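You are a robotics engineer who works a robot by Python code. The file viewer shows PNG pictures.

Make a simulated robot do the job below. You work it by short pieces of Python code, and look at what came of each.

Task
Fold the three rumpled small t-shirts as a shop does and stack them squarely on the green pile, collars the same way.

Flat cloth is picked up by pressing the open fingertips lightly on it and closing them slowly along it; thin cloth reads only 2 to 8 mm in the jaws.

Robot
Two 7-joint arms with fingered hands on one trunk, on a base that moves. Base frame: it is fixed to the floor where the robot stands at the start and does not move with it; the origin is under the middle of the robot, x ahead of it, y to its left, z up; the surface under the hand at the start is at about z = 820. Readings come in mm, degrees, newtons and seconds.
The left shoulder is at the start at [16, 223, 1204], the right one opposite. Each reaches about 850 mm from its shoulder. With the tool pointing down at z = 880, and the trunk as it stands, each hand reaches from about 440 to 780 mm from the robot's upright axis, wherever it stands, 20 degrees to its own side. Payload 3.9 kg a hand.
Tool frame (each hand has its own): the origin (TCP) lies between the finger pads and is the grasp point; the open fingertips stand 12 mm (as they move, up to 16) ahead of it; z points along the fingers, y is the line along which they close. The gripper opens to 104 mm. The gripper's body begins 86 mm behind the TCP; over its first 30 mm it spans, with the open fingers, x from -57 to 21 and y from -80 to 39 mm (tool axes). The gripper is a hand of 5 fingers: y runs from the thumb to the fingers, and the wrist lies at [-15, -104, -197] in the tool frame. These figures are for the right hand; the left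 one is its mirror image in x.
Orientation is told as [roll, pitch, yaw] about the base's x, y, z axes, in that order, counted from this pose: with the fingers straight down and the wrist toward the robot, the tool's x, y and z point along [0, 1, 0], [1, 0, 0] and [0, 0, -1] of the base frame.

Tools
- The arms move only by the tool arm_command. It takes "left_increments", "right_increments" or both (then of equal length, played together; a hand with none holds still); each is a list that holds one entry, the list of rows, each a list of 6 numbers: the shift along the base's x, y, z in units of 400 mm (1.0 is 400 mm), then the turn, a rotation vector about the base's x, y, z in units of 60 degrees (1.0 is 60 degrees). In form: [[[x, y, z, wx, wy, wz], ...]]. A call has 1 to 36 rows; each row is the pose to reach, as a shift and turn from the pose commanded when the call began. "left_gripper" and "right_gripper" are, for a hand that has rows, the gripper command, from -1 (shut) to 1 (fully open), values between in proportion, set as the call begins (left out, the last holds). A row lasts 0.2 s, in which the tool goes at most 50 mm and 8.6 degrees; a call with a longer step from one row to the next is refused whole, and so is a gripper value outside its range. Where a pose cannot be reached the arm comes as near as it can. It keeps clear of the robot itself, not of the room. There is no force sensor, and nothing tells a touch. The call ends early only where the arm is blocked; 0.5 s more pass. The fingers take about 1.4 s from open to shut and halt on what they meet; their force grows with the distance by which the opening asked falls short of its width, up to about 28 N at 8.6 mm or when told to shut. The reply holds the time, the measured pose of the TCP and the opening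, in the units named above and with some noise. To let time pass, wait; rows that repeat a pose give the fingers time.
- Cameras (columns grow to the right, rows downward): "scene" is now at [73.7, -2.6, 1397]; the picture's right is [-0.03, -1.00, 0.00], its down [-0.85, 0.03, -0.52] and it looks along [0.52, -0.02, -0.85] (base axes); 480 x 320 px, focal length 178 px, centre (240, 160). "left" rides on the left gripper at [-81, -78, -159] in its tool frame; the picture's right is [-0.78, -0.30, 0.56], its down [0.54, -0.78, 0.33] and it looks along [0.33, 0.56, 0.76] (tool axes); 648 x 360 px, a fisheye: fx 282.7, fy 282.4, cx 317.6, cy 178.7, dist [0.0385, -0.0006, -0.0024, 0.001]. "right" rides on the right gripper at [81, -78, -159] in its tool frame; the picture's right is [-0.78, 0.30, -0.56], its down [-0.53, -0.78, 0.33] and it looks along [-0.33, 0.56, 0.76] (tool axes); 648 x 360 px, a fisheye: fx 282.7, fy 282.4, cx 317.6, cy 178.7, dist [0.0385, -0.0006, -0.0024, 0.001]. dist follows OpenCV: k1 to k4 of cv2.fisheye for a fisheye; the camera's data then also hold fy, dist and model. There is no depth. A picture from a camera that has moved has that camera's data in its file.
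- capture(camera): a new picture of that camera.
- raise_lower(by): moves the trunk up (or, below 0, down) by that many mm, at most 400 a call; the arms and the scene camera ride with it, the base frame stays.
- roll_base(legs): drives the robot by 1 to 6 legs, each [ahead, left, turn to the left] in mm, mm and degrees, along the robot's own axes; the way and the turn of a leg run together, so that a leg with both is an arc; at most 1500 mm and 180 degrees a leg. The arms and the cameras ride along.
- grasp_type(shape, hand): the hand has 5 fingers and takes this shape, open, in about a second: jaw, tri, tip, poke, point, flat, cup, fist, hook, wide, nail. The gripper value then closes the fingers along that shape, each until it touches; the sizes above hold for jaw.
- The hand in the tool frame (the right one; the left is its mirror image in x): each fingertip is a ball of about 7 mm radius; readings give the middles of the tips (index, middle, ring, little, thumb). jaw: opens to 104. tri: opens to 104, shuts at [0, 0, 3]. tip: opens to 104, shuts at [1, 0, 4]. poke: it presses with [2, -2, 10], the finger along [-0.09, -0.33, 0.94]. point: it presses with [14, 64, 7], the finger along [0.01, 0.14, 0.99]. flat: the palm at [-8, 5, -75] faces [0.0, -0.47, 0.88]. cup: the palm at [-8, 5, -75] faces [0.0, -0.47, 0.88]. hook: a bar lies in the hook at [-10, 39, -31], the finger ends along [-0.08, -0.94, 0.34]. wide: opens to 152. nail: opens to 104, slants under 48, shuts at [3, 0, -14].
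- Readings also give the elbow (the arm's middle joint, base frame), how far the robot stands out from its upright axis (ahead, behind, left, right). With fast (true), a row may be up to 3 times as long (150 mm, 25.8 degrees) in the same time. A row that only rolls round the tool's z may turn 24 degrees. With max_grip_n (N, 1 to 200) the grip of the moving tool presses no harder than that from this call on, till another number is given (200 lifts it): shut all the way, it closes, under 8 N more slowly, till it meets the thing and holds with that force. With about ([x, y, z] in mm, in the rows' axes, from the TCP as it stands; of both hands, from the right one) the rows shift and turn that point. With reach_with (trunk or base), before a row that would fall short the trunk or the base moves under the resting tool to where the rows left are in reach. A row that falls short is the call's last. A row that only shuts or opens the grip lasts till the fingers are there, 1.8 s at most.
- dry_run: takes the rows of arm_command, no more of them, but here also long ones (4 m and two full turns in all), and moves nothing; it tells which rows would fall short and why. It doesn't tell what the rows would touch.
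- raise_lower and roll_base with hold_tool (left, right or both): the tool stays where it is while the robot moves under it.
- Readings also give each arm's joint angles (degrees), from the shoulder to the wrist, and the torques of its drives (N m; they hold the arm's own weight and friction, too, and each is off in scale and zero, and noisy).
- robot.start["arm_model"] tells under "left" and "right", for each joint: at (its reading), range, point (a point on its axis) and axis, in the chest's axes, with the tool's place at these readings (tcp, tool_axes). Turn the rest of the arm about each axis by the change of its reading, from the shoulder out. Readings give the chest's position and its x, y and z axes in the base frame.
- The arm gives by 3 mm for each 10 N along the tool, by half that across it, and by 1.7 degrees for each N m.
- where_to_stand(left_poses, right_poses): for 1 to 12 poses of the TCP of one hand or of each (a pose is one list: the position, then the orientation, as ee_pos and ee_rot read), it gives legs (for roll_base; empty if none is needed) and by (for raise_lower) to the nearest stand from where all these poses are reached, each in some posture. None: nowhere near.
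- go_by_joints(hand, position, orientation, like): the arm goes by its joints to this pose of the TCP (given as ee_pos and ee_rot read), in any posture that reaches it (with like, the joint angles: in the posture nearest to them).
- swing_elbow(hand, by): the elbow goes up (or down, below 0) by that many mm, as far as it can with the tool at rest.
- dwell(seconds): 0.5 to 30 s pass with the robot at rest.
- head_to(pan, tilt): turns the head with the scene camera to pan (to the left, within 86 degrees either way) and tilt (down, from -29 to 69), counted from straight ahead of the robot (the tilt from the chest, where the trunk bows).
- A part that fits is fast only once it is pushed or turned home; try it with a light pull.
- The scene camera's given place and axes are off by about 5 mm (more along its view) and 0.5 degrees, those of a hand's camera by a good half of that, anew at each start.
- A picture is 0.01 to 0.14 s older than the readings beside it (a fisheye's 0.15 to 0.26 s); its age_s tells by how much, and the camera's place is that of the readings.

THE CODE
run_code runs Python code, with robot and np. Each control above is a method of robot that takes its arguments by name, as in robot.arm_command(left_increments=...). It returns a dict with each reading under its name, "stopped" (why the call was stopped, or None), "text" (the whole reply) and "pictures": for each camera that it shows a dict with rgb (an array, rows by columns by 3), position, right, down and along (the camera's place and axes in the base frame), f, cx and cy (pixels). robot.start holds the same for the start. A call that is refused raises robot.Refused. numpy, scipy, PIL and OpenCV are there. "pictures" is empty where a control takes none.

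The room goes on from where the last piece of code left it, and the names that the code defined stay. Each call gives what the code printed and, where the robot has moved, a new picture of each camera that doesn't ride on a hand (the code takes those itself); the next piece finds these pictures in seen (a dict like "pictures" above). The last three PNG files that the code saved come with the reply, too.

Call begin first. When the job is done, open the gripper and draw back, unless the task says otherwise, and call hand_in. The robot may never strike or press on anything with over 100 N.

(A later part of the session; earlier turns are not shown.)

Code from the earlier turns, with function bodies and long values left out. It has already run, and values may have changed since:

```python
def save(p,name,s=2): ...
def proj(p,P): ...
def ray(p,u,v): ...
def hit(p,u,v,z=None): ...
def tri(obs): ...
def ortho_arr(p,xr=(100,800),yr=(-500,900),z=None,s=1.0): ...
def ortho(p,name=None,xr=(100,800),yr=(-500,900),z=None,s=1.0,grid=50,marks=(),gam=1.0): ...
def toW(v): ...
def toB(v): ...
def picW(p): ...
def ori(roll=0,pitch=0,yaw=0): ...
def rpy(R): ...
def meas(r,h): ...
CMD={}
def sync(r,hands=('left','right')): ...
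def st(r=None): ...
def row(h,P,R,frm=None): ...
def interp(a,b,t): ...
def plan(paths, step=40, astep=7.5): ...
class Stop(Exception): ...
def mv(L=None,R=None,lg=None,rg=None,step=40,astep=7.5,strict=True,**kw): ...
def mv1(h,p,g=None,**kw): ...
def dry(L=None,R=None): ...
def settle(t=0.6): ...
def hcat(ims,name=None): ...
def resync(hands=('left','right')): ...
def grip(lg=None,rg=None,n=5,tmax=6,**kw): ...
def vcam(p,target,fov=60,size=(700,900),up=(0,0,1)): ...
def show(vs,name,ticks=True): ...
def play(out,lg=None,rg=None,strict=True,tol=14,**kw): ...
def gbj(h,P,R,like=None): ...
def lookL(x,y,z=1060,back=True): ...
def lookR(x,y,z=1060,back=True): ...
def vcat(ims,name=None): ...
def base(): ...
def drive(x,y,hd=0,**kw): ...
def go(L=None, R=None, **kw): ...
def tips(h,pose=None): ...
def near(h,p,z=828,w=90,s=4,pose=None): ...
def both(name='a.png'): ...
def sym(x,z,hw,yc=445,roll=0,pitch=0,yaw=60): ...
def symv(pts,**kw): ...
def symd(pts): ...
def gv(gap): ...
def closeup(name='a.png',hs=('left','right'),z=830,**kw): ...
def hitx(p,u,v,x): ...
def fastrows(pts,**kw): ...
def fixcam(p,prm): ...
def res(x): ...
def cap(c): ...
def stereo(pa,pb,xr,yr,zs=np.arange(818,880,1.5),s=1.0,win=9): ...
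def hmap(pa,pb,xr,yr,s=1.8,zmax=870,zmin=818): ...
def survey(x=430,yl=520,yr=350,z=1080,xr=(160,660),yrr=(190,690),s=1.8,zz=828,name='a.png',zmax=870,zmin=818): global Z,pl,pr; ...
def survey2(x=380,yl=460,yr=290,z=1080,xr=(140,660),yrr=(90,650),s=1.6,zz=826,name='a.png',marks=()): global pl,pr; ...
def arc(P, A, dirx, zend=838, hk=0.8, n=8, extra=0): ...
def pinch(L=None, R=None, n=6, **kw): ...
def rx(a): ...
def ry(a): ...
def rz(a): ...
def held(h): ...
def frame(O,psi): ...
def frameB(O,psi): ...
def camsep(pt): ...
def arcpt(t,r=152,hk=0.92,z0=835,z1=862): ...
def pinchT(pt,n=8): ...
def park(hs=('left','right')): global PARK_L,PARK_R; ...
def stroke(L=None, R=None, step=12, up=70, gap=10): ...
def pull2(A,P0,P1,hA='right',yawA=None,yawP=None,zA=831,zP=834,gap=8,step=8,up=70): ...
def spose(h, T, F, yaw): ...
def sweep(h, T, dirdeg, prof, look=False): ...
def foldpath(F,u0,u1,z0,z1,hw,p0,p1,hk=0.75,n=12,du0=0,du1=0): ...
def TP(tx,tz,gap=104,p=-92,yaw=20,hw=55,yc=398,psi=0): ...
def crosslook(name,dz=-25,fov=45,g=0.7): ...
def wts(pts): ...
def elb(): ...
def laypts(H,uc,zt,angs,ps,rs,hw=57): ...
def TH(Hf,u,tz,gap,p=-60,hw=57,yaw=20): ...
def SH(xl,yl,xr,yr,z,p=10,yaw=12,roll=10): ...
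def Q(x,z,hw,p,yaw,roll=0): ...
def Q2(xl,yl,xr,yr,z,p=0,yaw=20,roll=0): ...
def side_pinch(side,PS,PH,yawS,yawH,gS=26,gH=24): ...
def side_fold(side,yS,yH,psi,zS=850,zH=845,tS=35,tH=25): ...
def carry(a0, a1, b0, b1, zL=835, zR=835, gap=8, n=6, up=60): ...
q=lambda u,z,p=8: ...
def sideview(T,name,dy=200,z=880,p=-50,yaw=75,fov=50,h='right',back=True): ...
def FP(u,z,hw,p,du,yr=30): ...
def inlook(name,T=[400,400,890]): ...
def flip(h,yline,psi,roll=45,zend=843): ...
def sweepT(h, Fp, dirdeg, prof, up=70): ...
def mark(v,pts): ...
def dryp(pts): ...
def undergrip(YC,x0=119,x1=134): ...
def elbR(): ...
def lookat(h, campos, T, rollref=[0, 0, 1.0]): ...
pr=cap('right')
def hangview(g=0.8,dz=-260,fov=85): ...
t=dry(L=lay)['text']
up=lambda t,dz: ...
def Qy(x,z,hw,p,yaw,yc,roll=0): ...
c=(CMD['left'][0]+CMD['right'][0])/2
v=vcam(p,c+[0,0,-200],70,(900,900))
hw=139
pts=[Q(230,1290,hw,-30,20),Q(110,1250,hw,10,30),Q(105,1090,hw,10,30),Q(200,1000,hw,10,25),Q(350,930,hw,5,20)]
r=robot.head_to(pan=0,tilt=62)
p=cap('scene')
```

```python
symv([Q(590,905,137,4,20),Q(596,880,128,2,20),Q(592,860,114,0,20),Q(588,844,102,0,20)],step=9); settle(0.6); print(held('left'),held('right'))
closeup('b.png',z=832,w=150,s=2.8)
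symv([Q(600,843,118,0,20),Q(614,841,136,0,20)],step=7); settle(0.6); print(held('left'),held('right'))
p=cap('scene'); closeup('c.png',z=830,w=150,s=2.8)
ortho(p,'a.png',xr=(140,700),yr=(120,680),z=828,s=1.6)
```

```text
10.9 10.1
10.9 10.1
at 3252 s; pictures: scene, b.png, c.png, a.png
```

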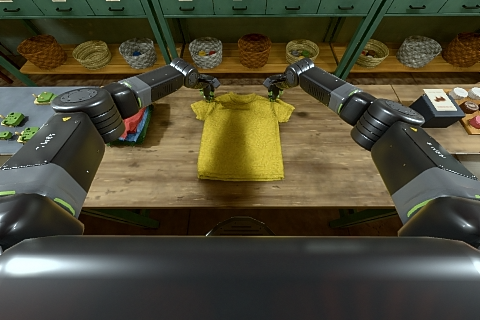

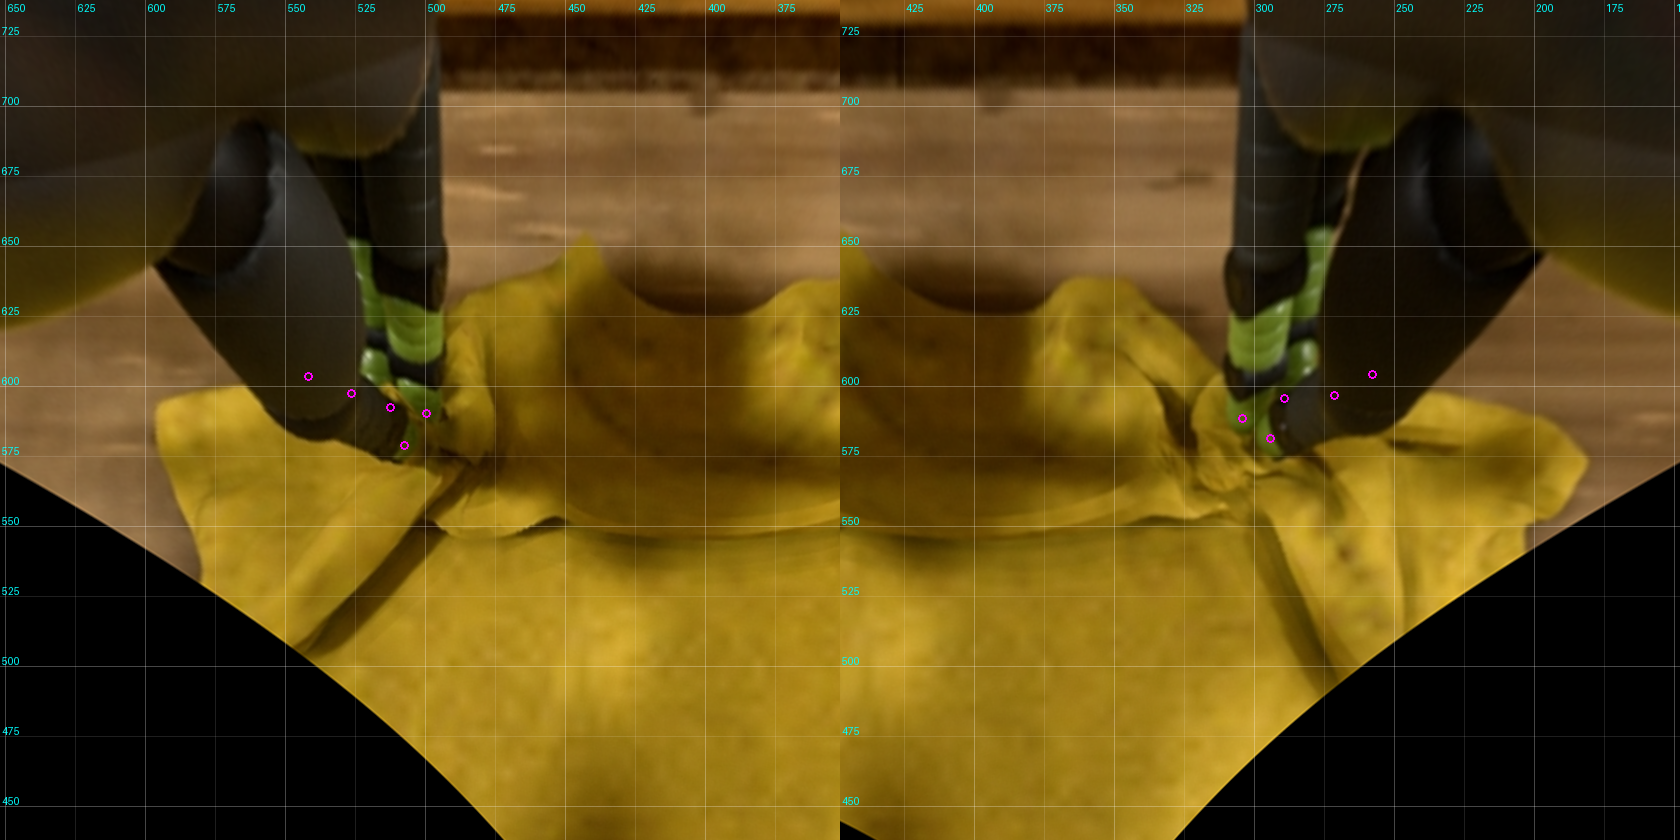

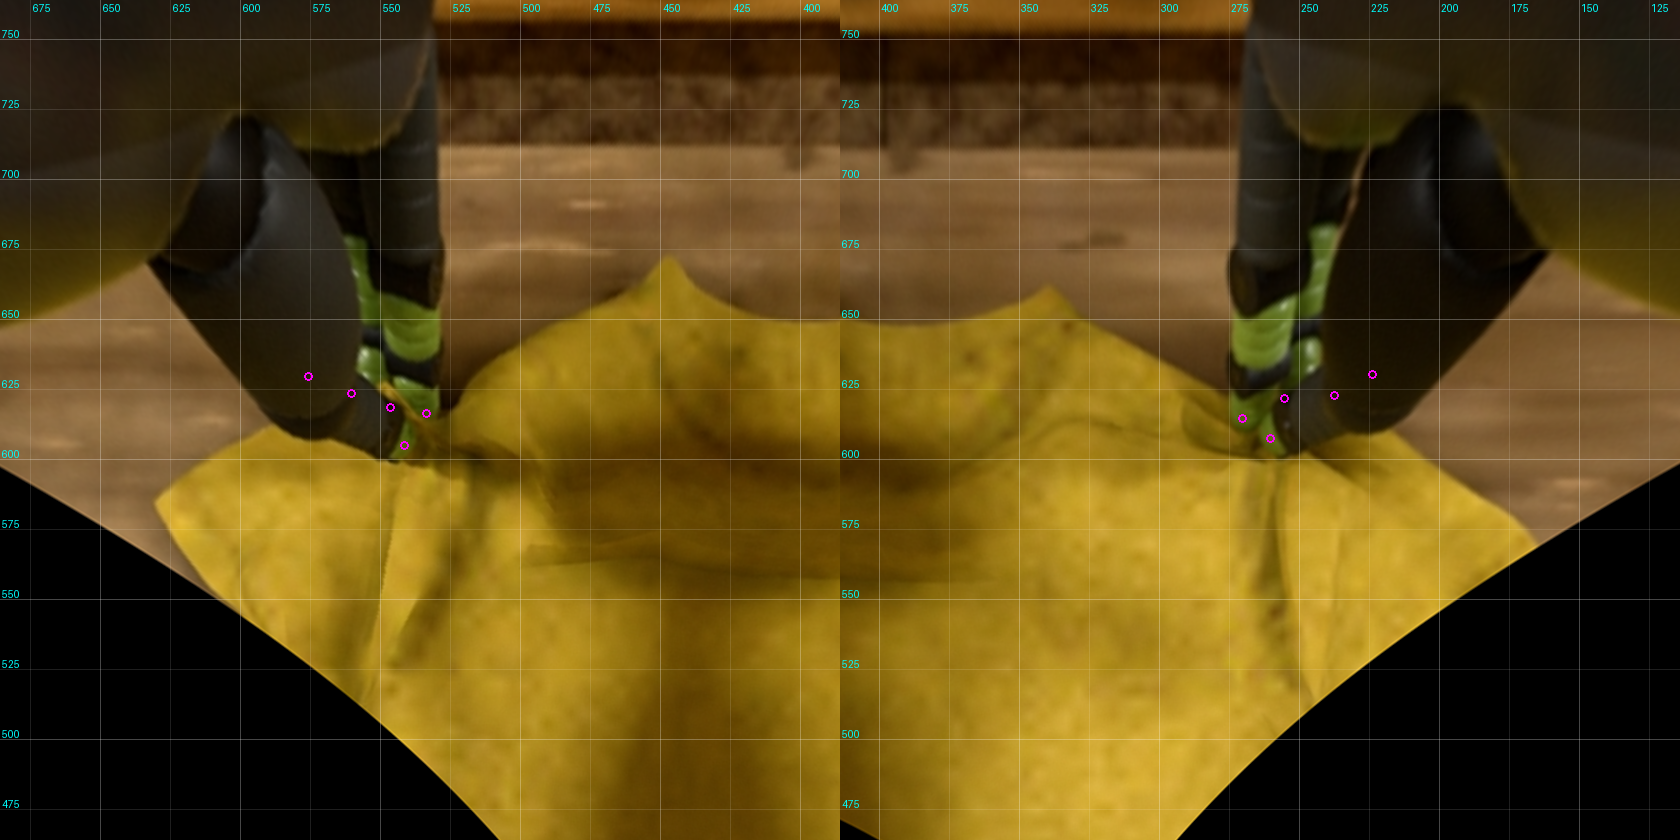

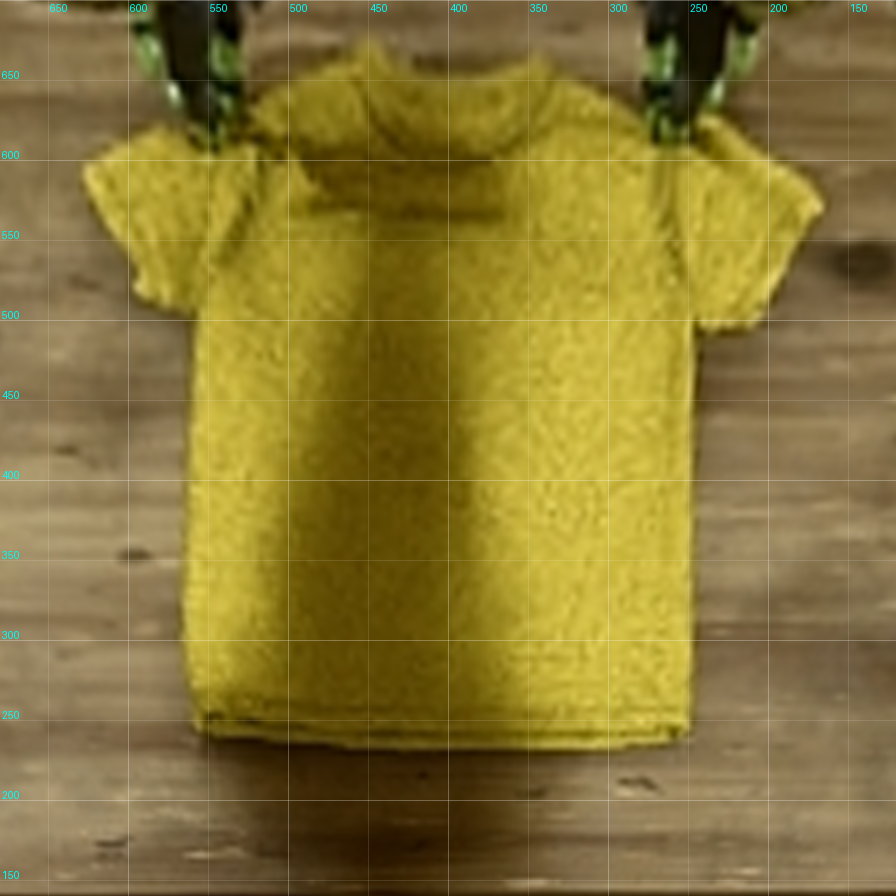

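```python
symv([Q(616,839,139,0,20)],step=4)
grip(gv(26),gv(26))
symv([Q(620,870,140,0,20),Q(600,950,150,0,20)],step=12)
park()
survey(450,520,290,z=1100,xr=(190,700),yrr=(130,680),s=1.5,zz=826)
ortho(pr,'b.png',xr=(190,700),yr=(130,680),z=826,s=1.8)
```

```text
gaps 27.3 27.3 t 3256.1
at 3270 s; pictures: scene, a.png, b.png
```

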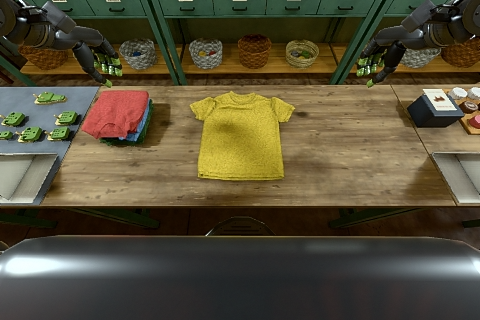

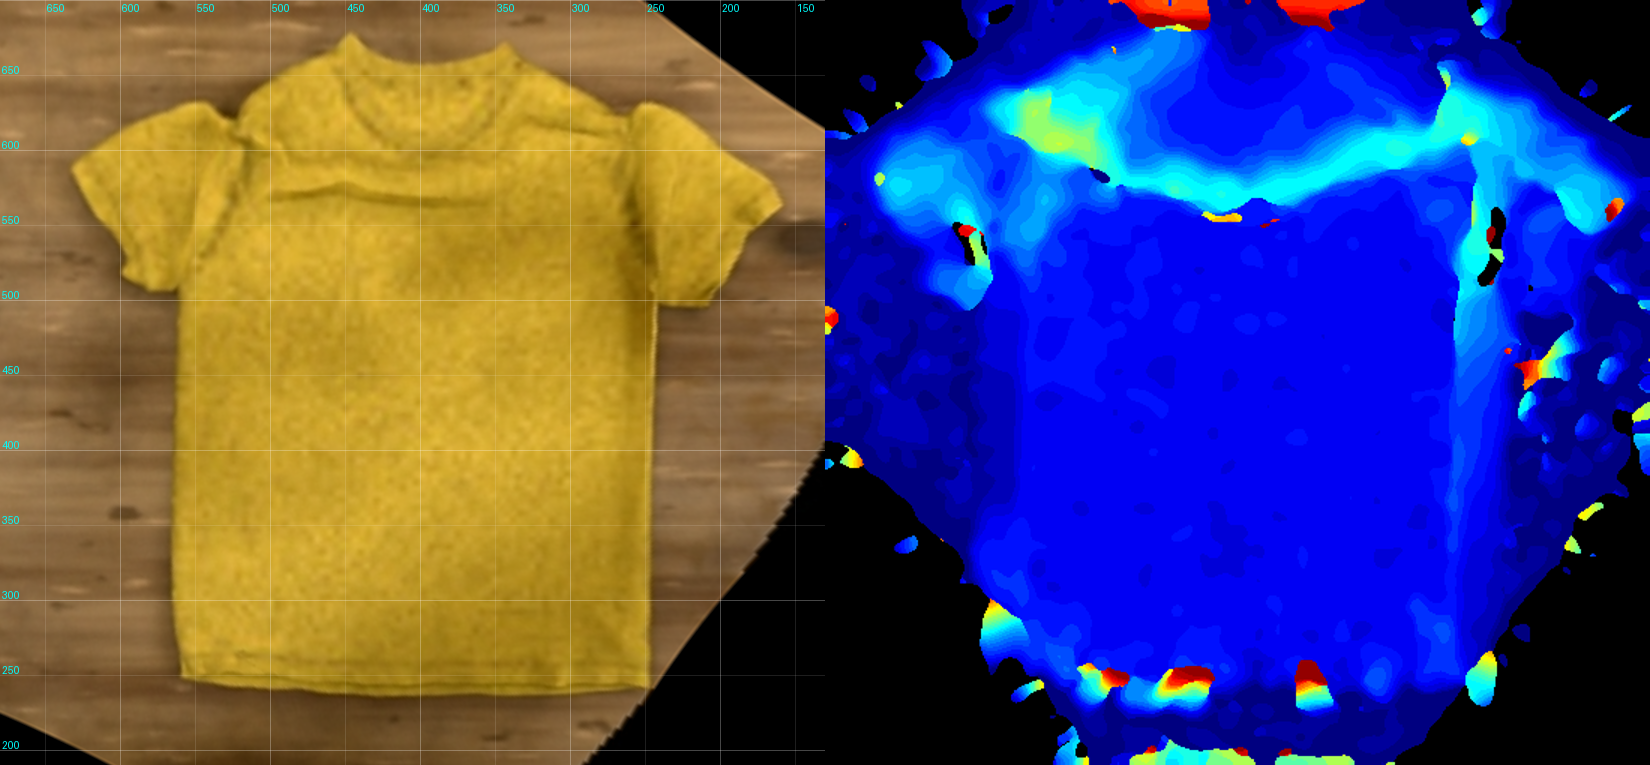

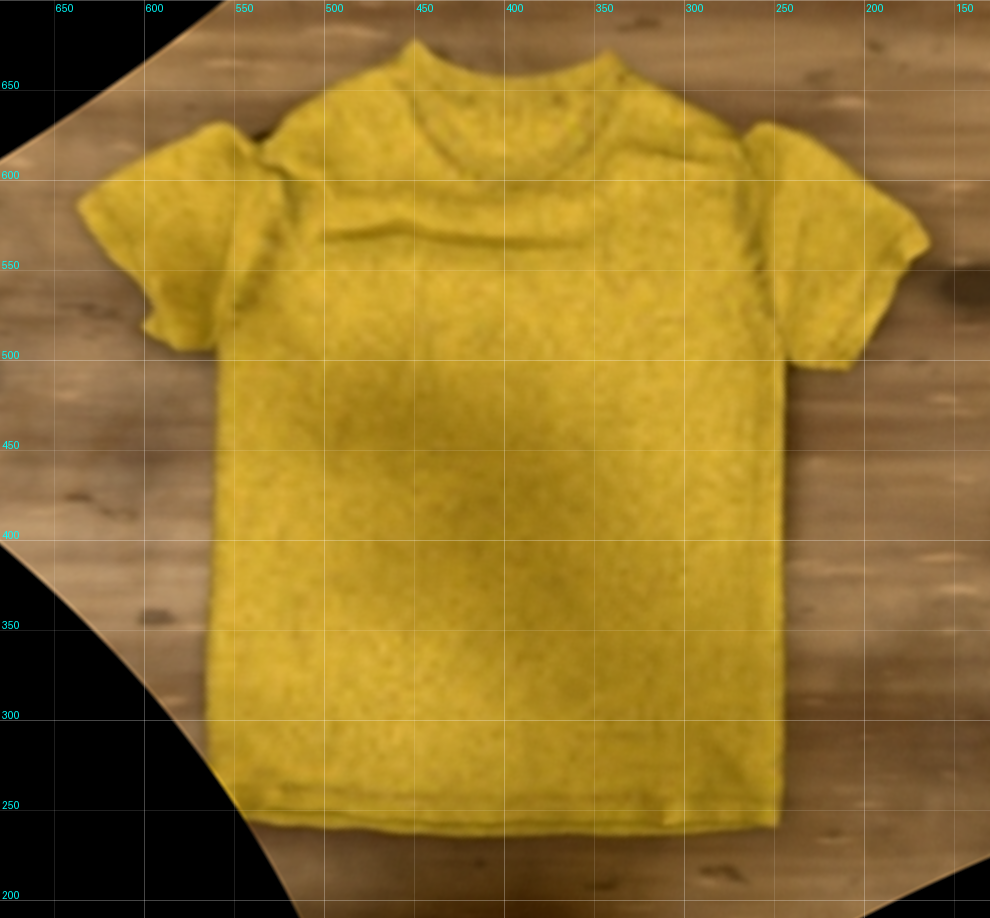

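```python
drive(-95,403)
a=sym(275,832.5,105,yc=403,yaw=45); b=sym(230,832.5,108,yc=403,yaw=45); print(camsep(a))
symv([sym(300,950,120,yc=403,yaw=45)],lg=gv(14),rg=gv(14)); go(*sym(275,870,105,yc=403,yaw=45))
symv([a],step=10); settle(0.5); symv([b],step=7); settle(0.5); st()
symv([sym(232,900,108,yc=403,yaw=45),sym(320,980,130,yc=403,yaw=35)],step=20); park()
survey(410,520,290,z=1100,xr=(160,670),yrr=(130,680),s=1.5,zz=826)
ortho(pr,'b.png',xr=(160,670),yr=(130,680),z=826,s=1.8)
```

```text
base [-9.130e+01  4.009e+02 -2.000e-01]
206
left [231.6 509.2 833.5] [ -0.1  -0.5 -45.1] gap 12.6 err [ 1.6 -1.8  1. ] q [55.3, 54.2, -95.0, 125.3, 26.4, -46.1, 45.6] elb [  86.  875. 1115.]
right [233.8 295.9 831.9] [-0.3 -0.3 44.9] gap 14.4 err [ 3.8  0.9 -0.6] q [42.9, 51.4, -80.4, 124.5, 28.8, -51.5, 36.2] elb [  66.  -68. 1077.]
base [-91. 401.] -0.2 chest [-124.  399. 1236.] t 3279.6 stopped None
at 3293 s; pictures: scene, a.png, b.png
```

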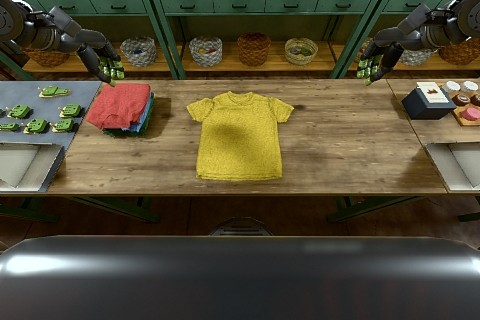

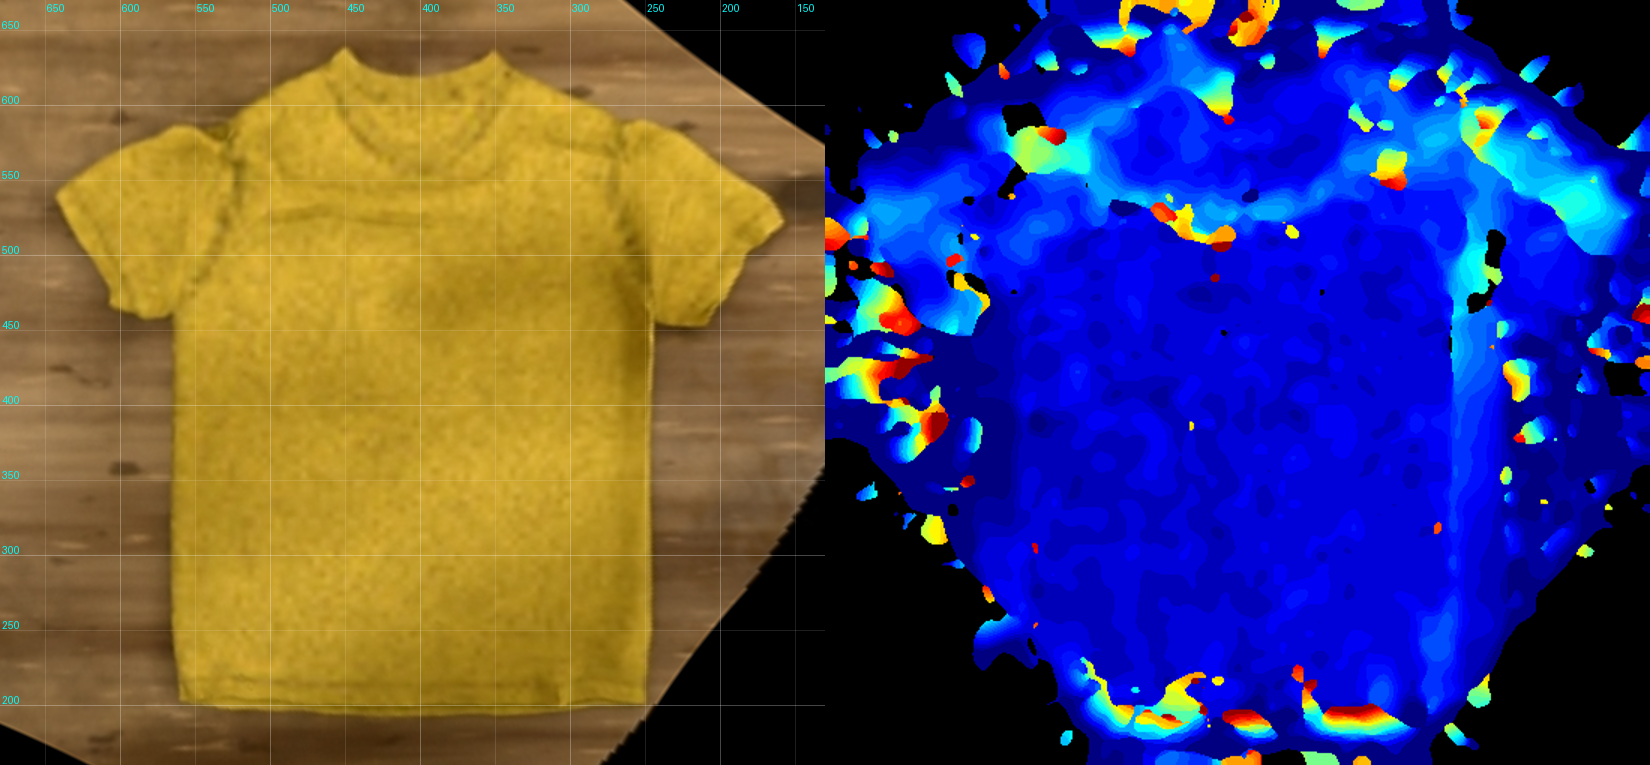

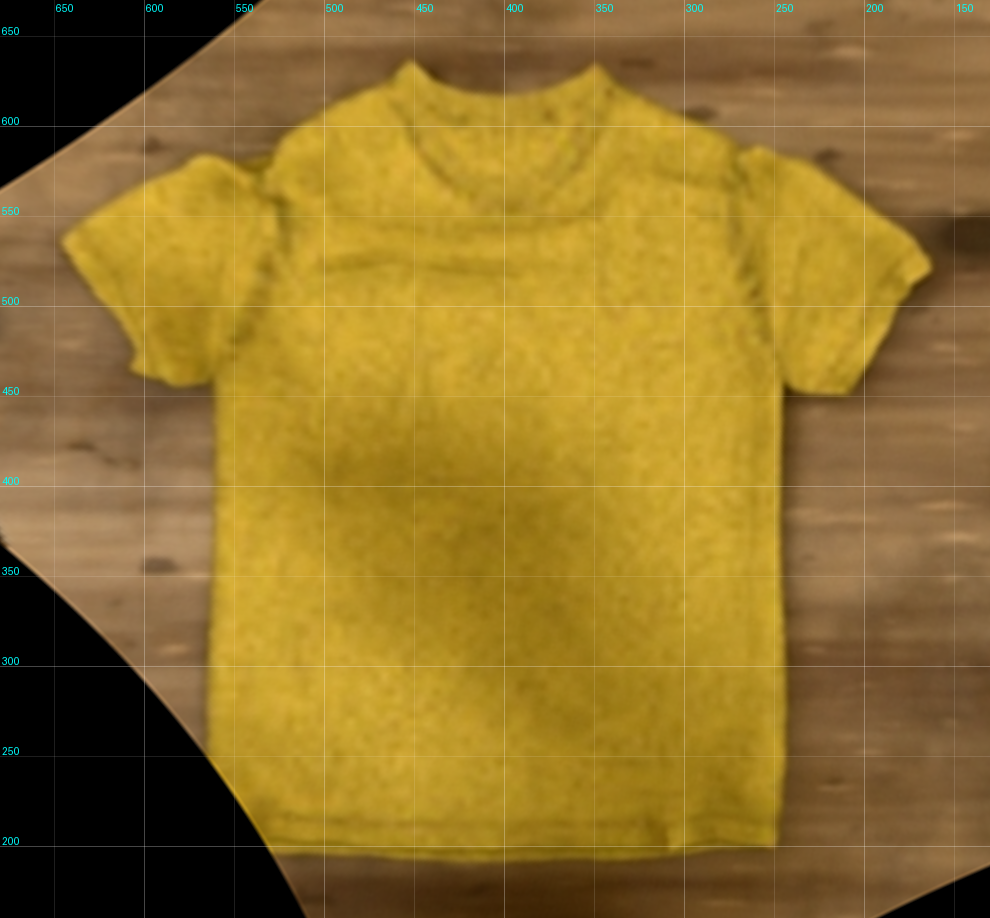

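```python
drive(-70,402)
tl=([517,605,830.5],ori(0,0,-72)); tr=([503,203,830.5],ori(0,0,72))
mv(L=up(tl,110),R=up(tr,110),lg=gv(24),rg=gv(24)); go(L=up(tl,40),R=up(tr,40)); mv(L=tl,R=tr,step=10); settle(0.5)
closeup('b.png',z=828,w=100,s=4)
pinch(L=[519,598,830.5],R=[505,210,830.5],n=4)
mv(L=(CMD['left'][0]+[0,-3,16],None),R=(CMD['right'][0]+[0,3,16],None),step=8); print(held('left'),held('right'))
closeup('a.png',z=835,w=120,s=3.4)
```

```text
base [-7.350e+01  4.025e+02 -1.000e-01]
gaps 0.0 0.0 t 3304.9
10.3 11.6
at 3307 s; pictures: scene, b.png, a.png
```

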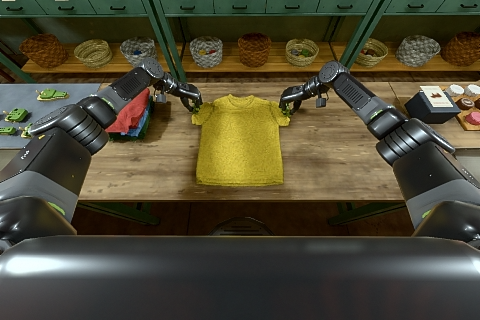

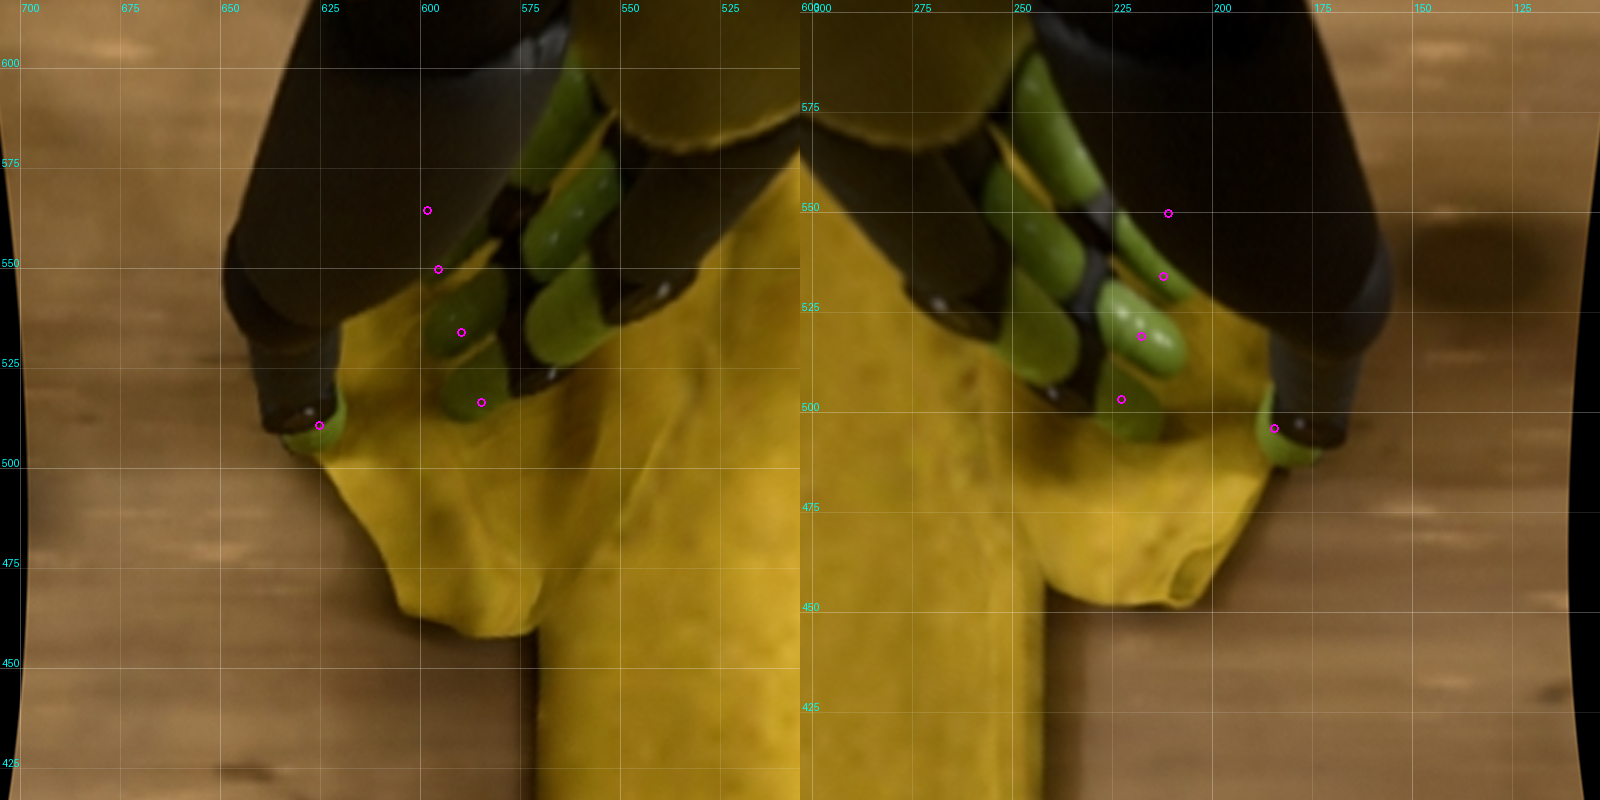

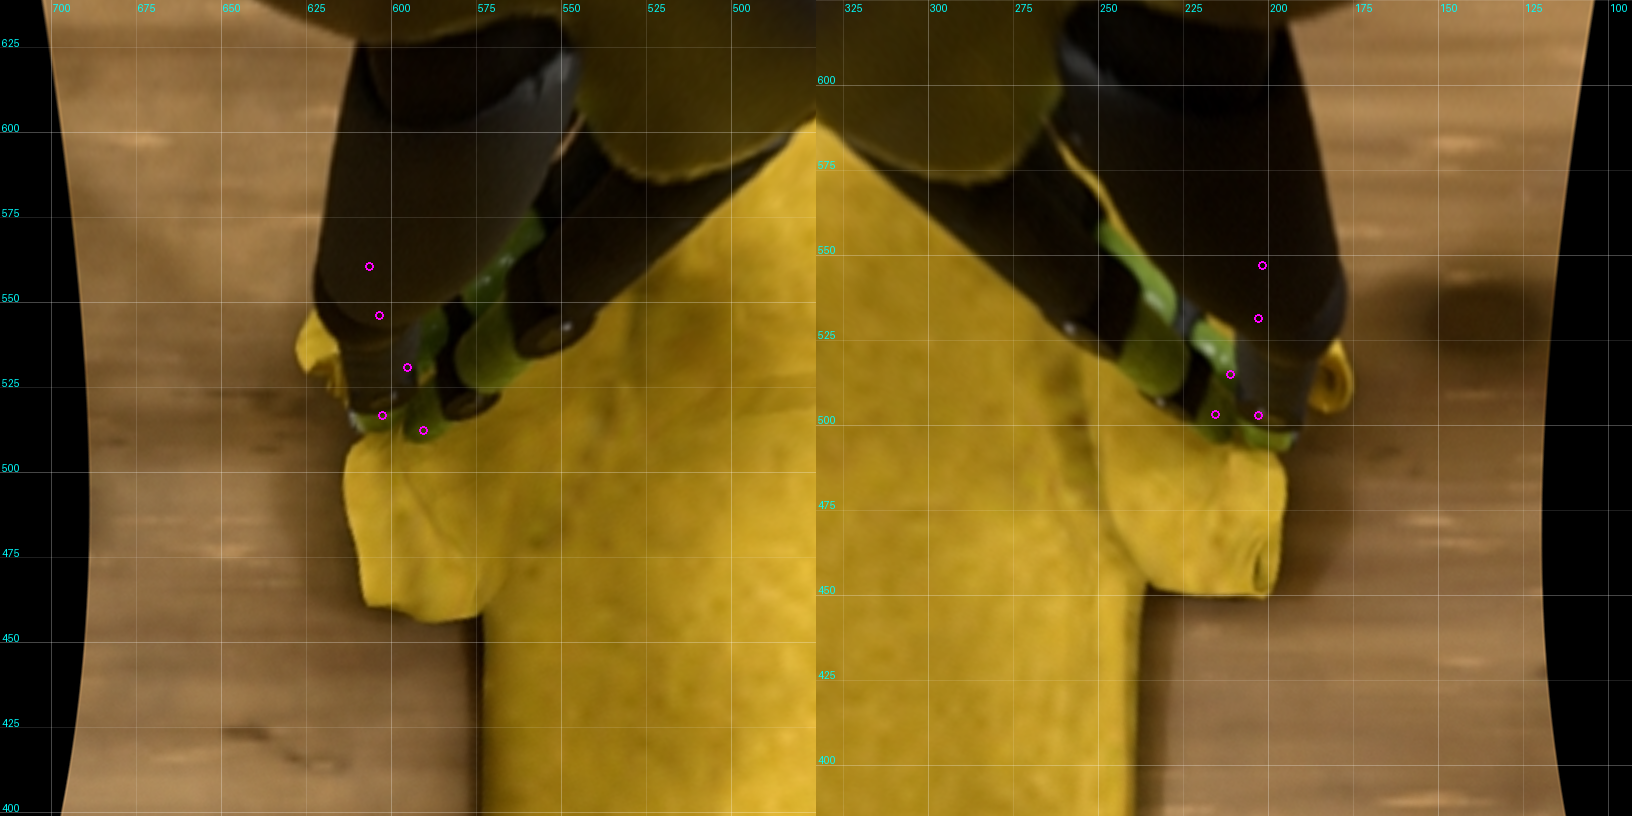

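```python
def flippath(h,yline,psi,roll=45,zend=845):
    sg=1 if h=='left' else -1; P,Rr=CMD[h]; d=[np.cos(np.radians(psi)),np.sin(np.radians(psi))]
    a=arc(P,[P[0],yline],d,zend=zend,hk=0.95); pth=[]
    for i in range(8):
        if i<3: a[i][2]=max(a[i][2],P[2])
        pth.append((a[i],rx(sg*roll*(i+1)/8)@Rr))
    return pth
RL0,RR0=CMD['left'][1],CMD['right'][1]
pL=flippath('left',553,-10,roll=35); pR=flippath('right',254,9,roll=35)
print(pL[-1][0].round(),pR[-1][0].round(),camsep((pL[-1],pR[-1])))
t=dry(L=pL,R=pR)['text']; print(t[:150])
if t.startswith('every'):
    mv(L=pL,R=pR,step=14); settle(0.6); print(held('left'),held('right'))
    closeup('a.png',z=832,w=120,s=3.4)
    p=cap('scene'); ortho(p,'b.png',xr=(380,680),yr=(180,620),z=828,s=2)
```

```text
Traceback (most recent call last):
  File "code300", line 10, in <module>
    print(pL[-1][0].round(),pR[-1][0].round(),camsep((pL[-1],pR[-1])))
          ^^^^^^^^^^^^^^^
AttributeError: 'list' object has no attribute 'round'. Did you mean: 'count'?
at 3307 s; pictures: none, as the robot has not moved
```

```python
print(np.round(pL[-1][0]),np.round(pR[-1][0]),camsep((pL[-1],pR[-1])))
t=dry(L=pL,R=pR)['text']; print(t[:150])
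if t.startswith('every'):
    mv(L=pL,R=pR,step=14); settle(0.6); print(held('left'),held('right'))
    closeup('a.png',z=832,w=120,s=3.4)
    p=cap('scene'); ortho(p,'b.png',xr=(380,680),yr=(180,620),z=828,s=2)
```

```text
[505. 514. 845.] [492. 293. 845.] 119
every row is in reach
left fingertips at the last pose, as now bent (base frame): [[458.0, 548.0, 839.0], [475.0, 555.0, 841.0], [490.0, 560.0, 850.0]
9.7 11.6
at 3316 s; pictures: scene, a.png, b.png
```

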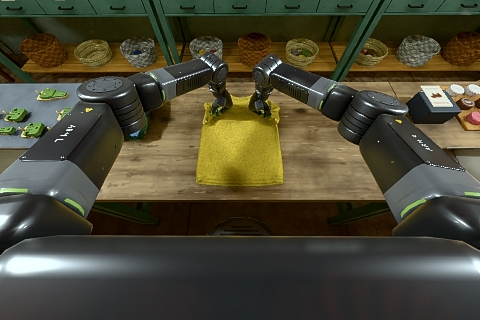

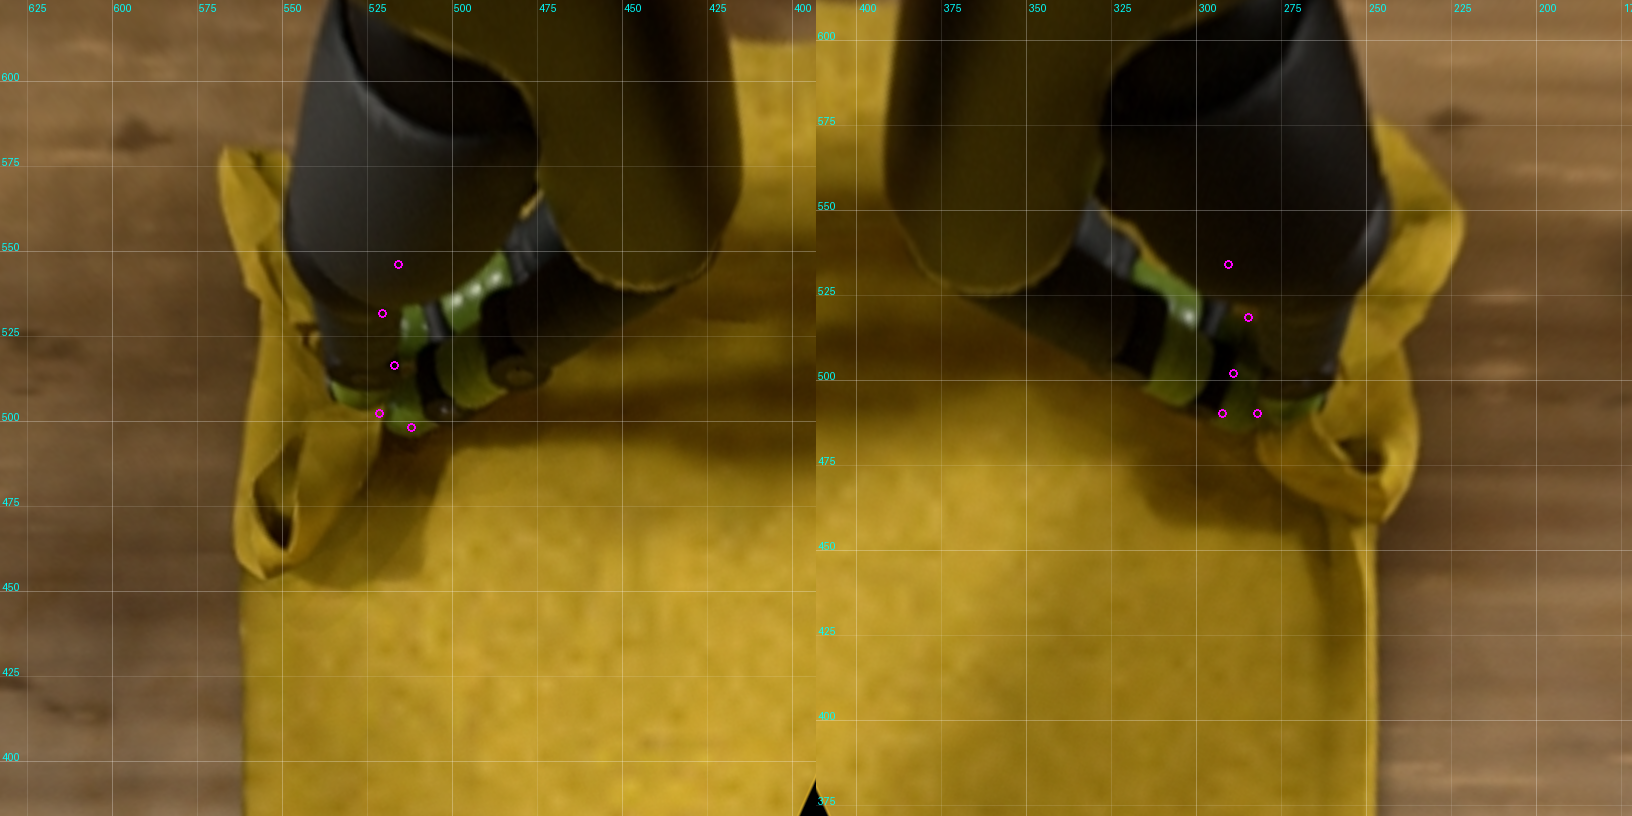

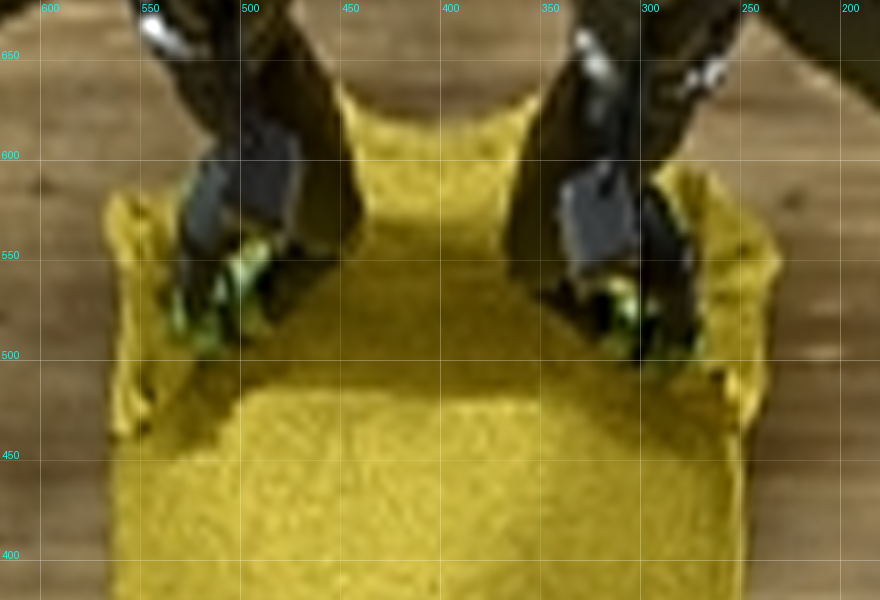

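```python
PL,RL=CMD['left']; PR,RR=CMD['right']
a=[(PL+[-2,-12,10],RL),(PL+[-4,-30,1],RL)]; b=[(PR+[-1,16,10],RR),(PR+[-2,42,1],RR)]
print(camsep((a[-1],b[-1])))
if camsep((a[-1],b[-1]))<68:
    a=[(p,rx(-10)@R) for p,R in a]; b=[(p,rx(10)@R) for p,R in b]; print(camsep((a[-1],b[-1])))
mv(L=a,R=b,step=9); settle(0.6); print(held('left'),held('right'))
closeup('a.png',z=832,w=120,s=3.4)
p=cap('scene'); ortho(p,'b.png',xr=(380,680),yr=(180,620),z=828,s=2)
```

```text
48
104
10.3 11.6
at 3320 s; pictures: scene, a.png, b.png
```

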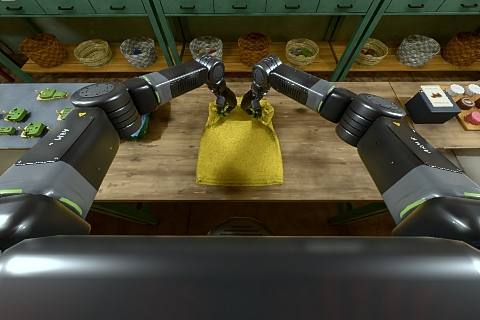

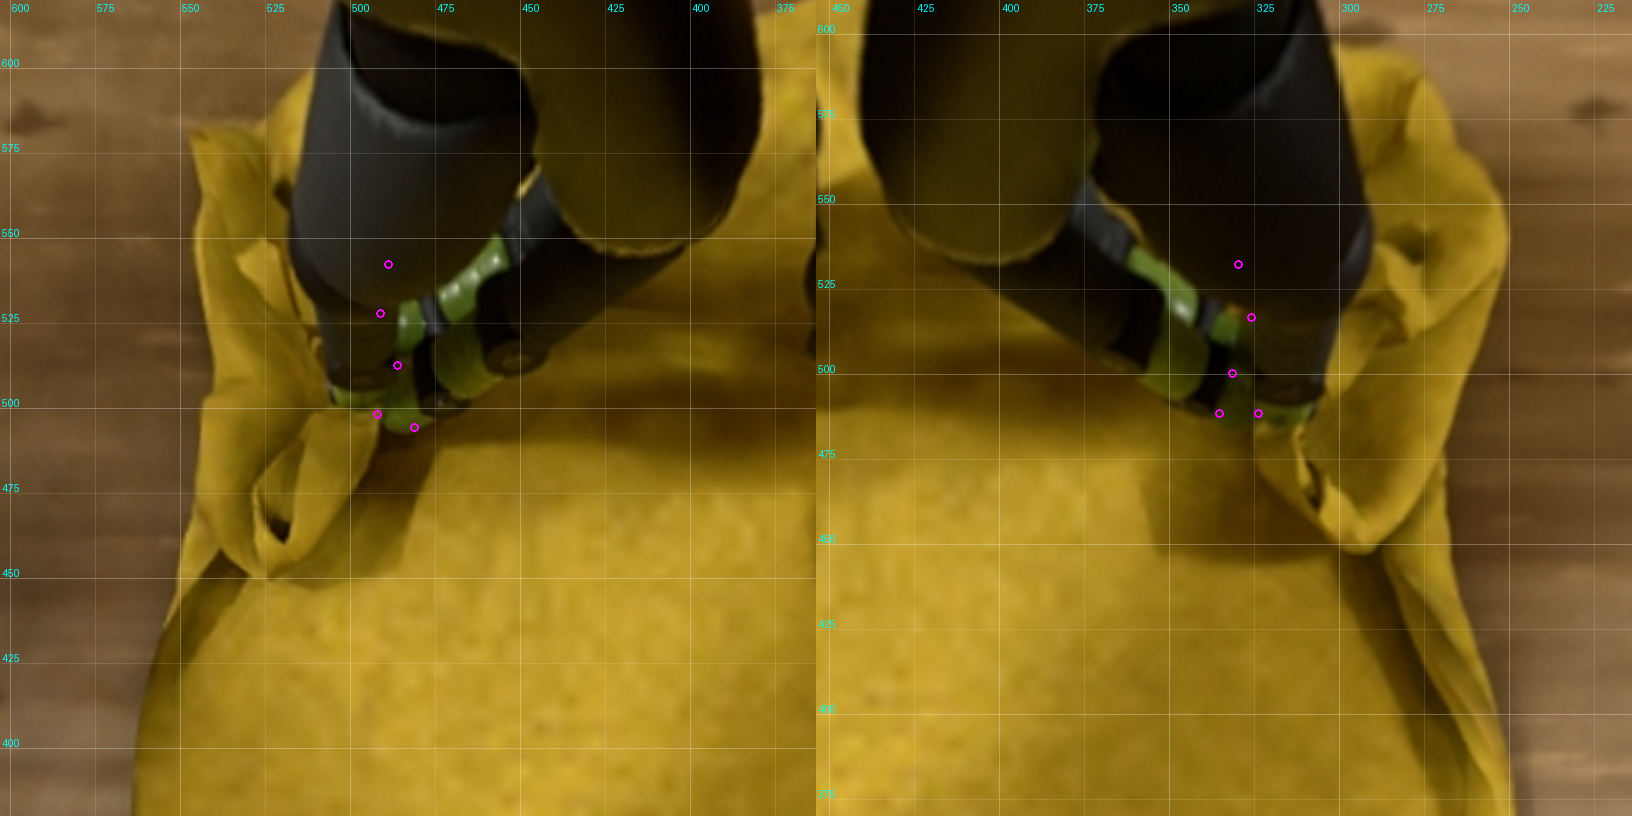

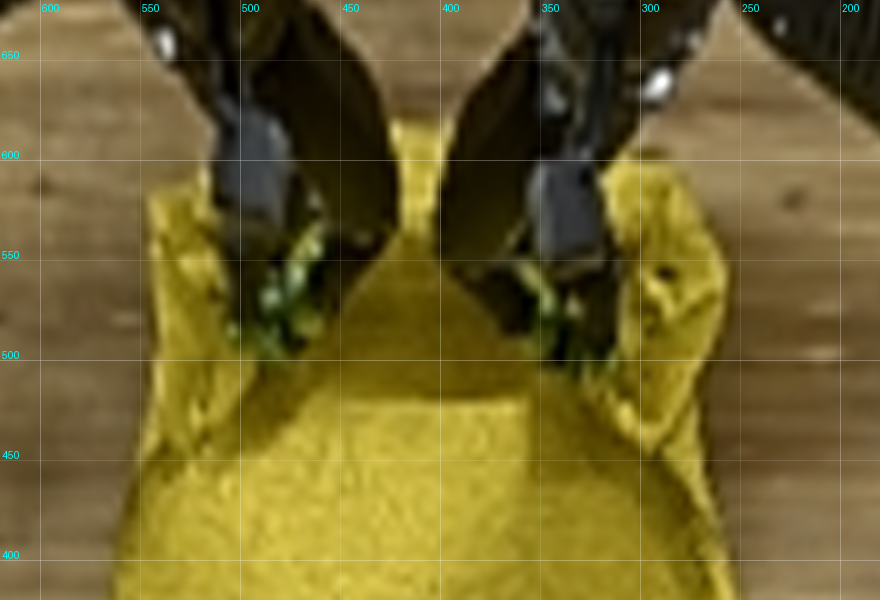

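```python
PL,RL=CMD['left']; PR,RR=CMD['right']
mv(L=(PL+[0,10,-2],rx(-10)@RL),R=(PR+[0,-10,-2],rx(10)@RR),step=6)
grip(gv(26),gv(26))
mv(L=(CMD['left'][0]+[0,-4,30],RL0),R=(CMD['right'][0]+[0,4,30],RR0),step=10)
mv(L=(CMD['left'][0]+[0,30,80],None),R=(CMD['right'][0]+[0,-30,80],None),step=20); park()
survey(480,520,290,z=1060,xr=(360,680),yrr=(200,600),s=2.1,zz=830)
ortho(pr,'b.png',xr=(360,680),yr=(200,600),z=830,s=2.6)
```

```text
gaps 25.5 26.8 t 3322.6
at 3336 s; pictures: scene, a.png, b.png
```

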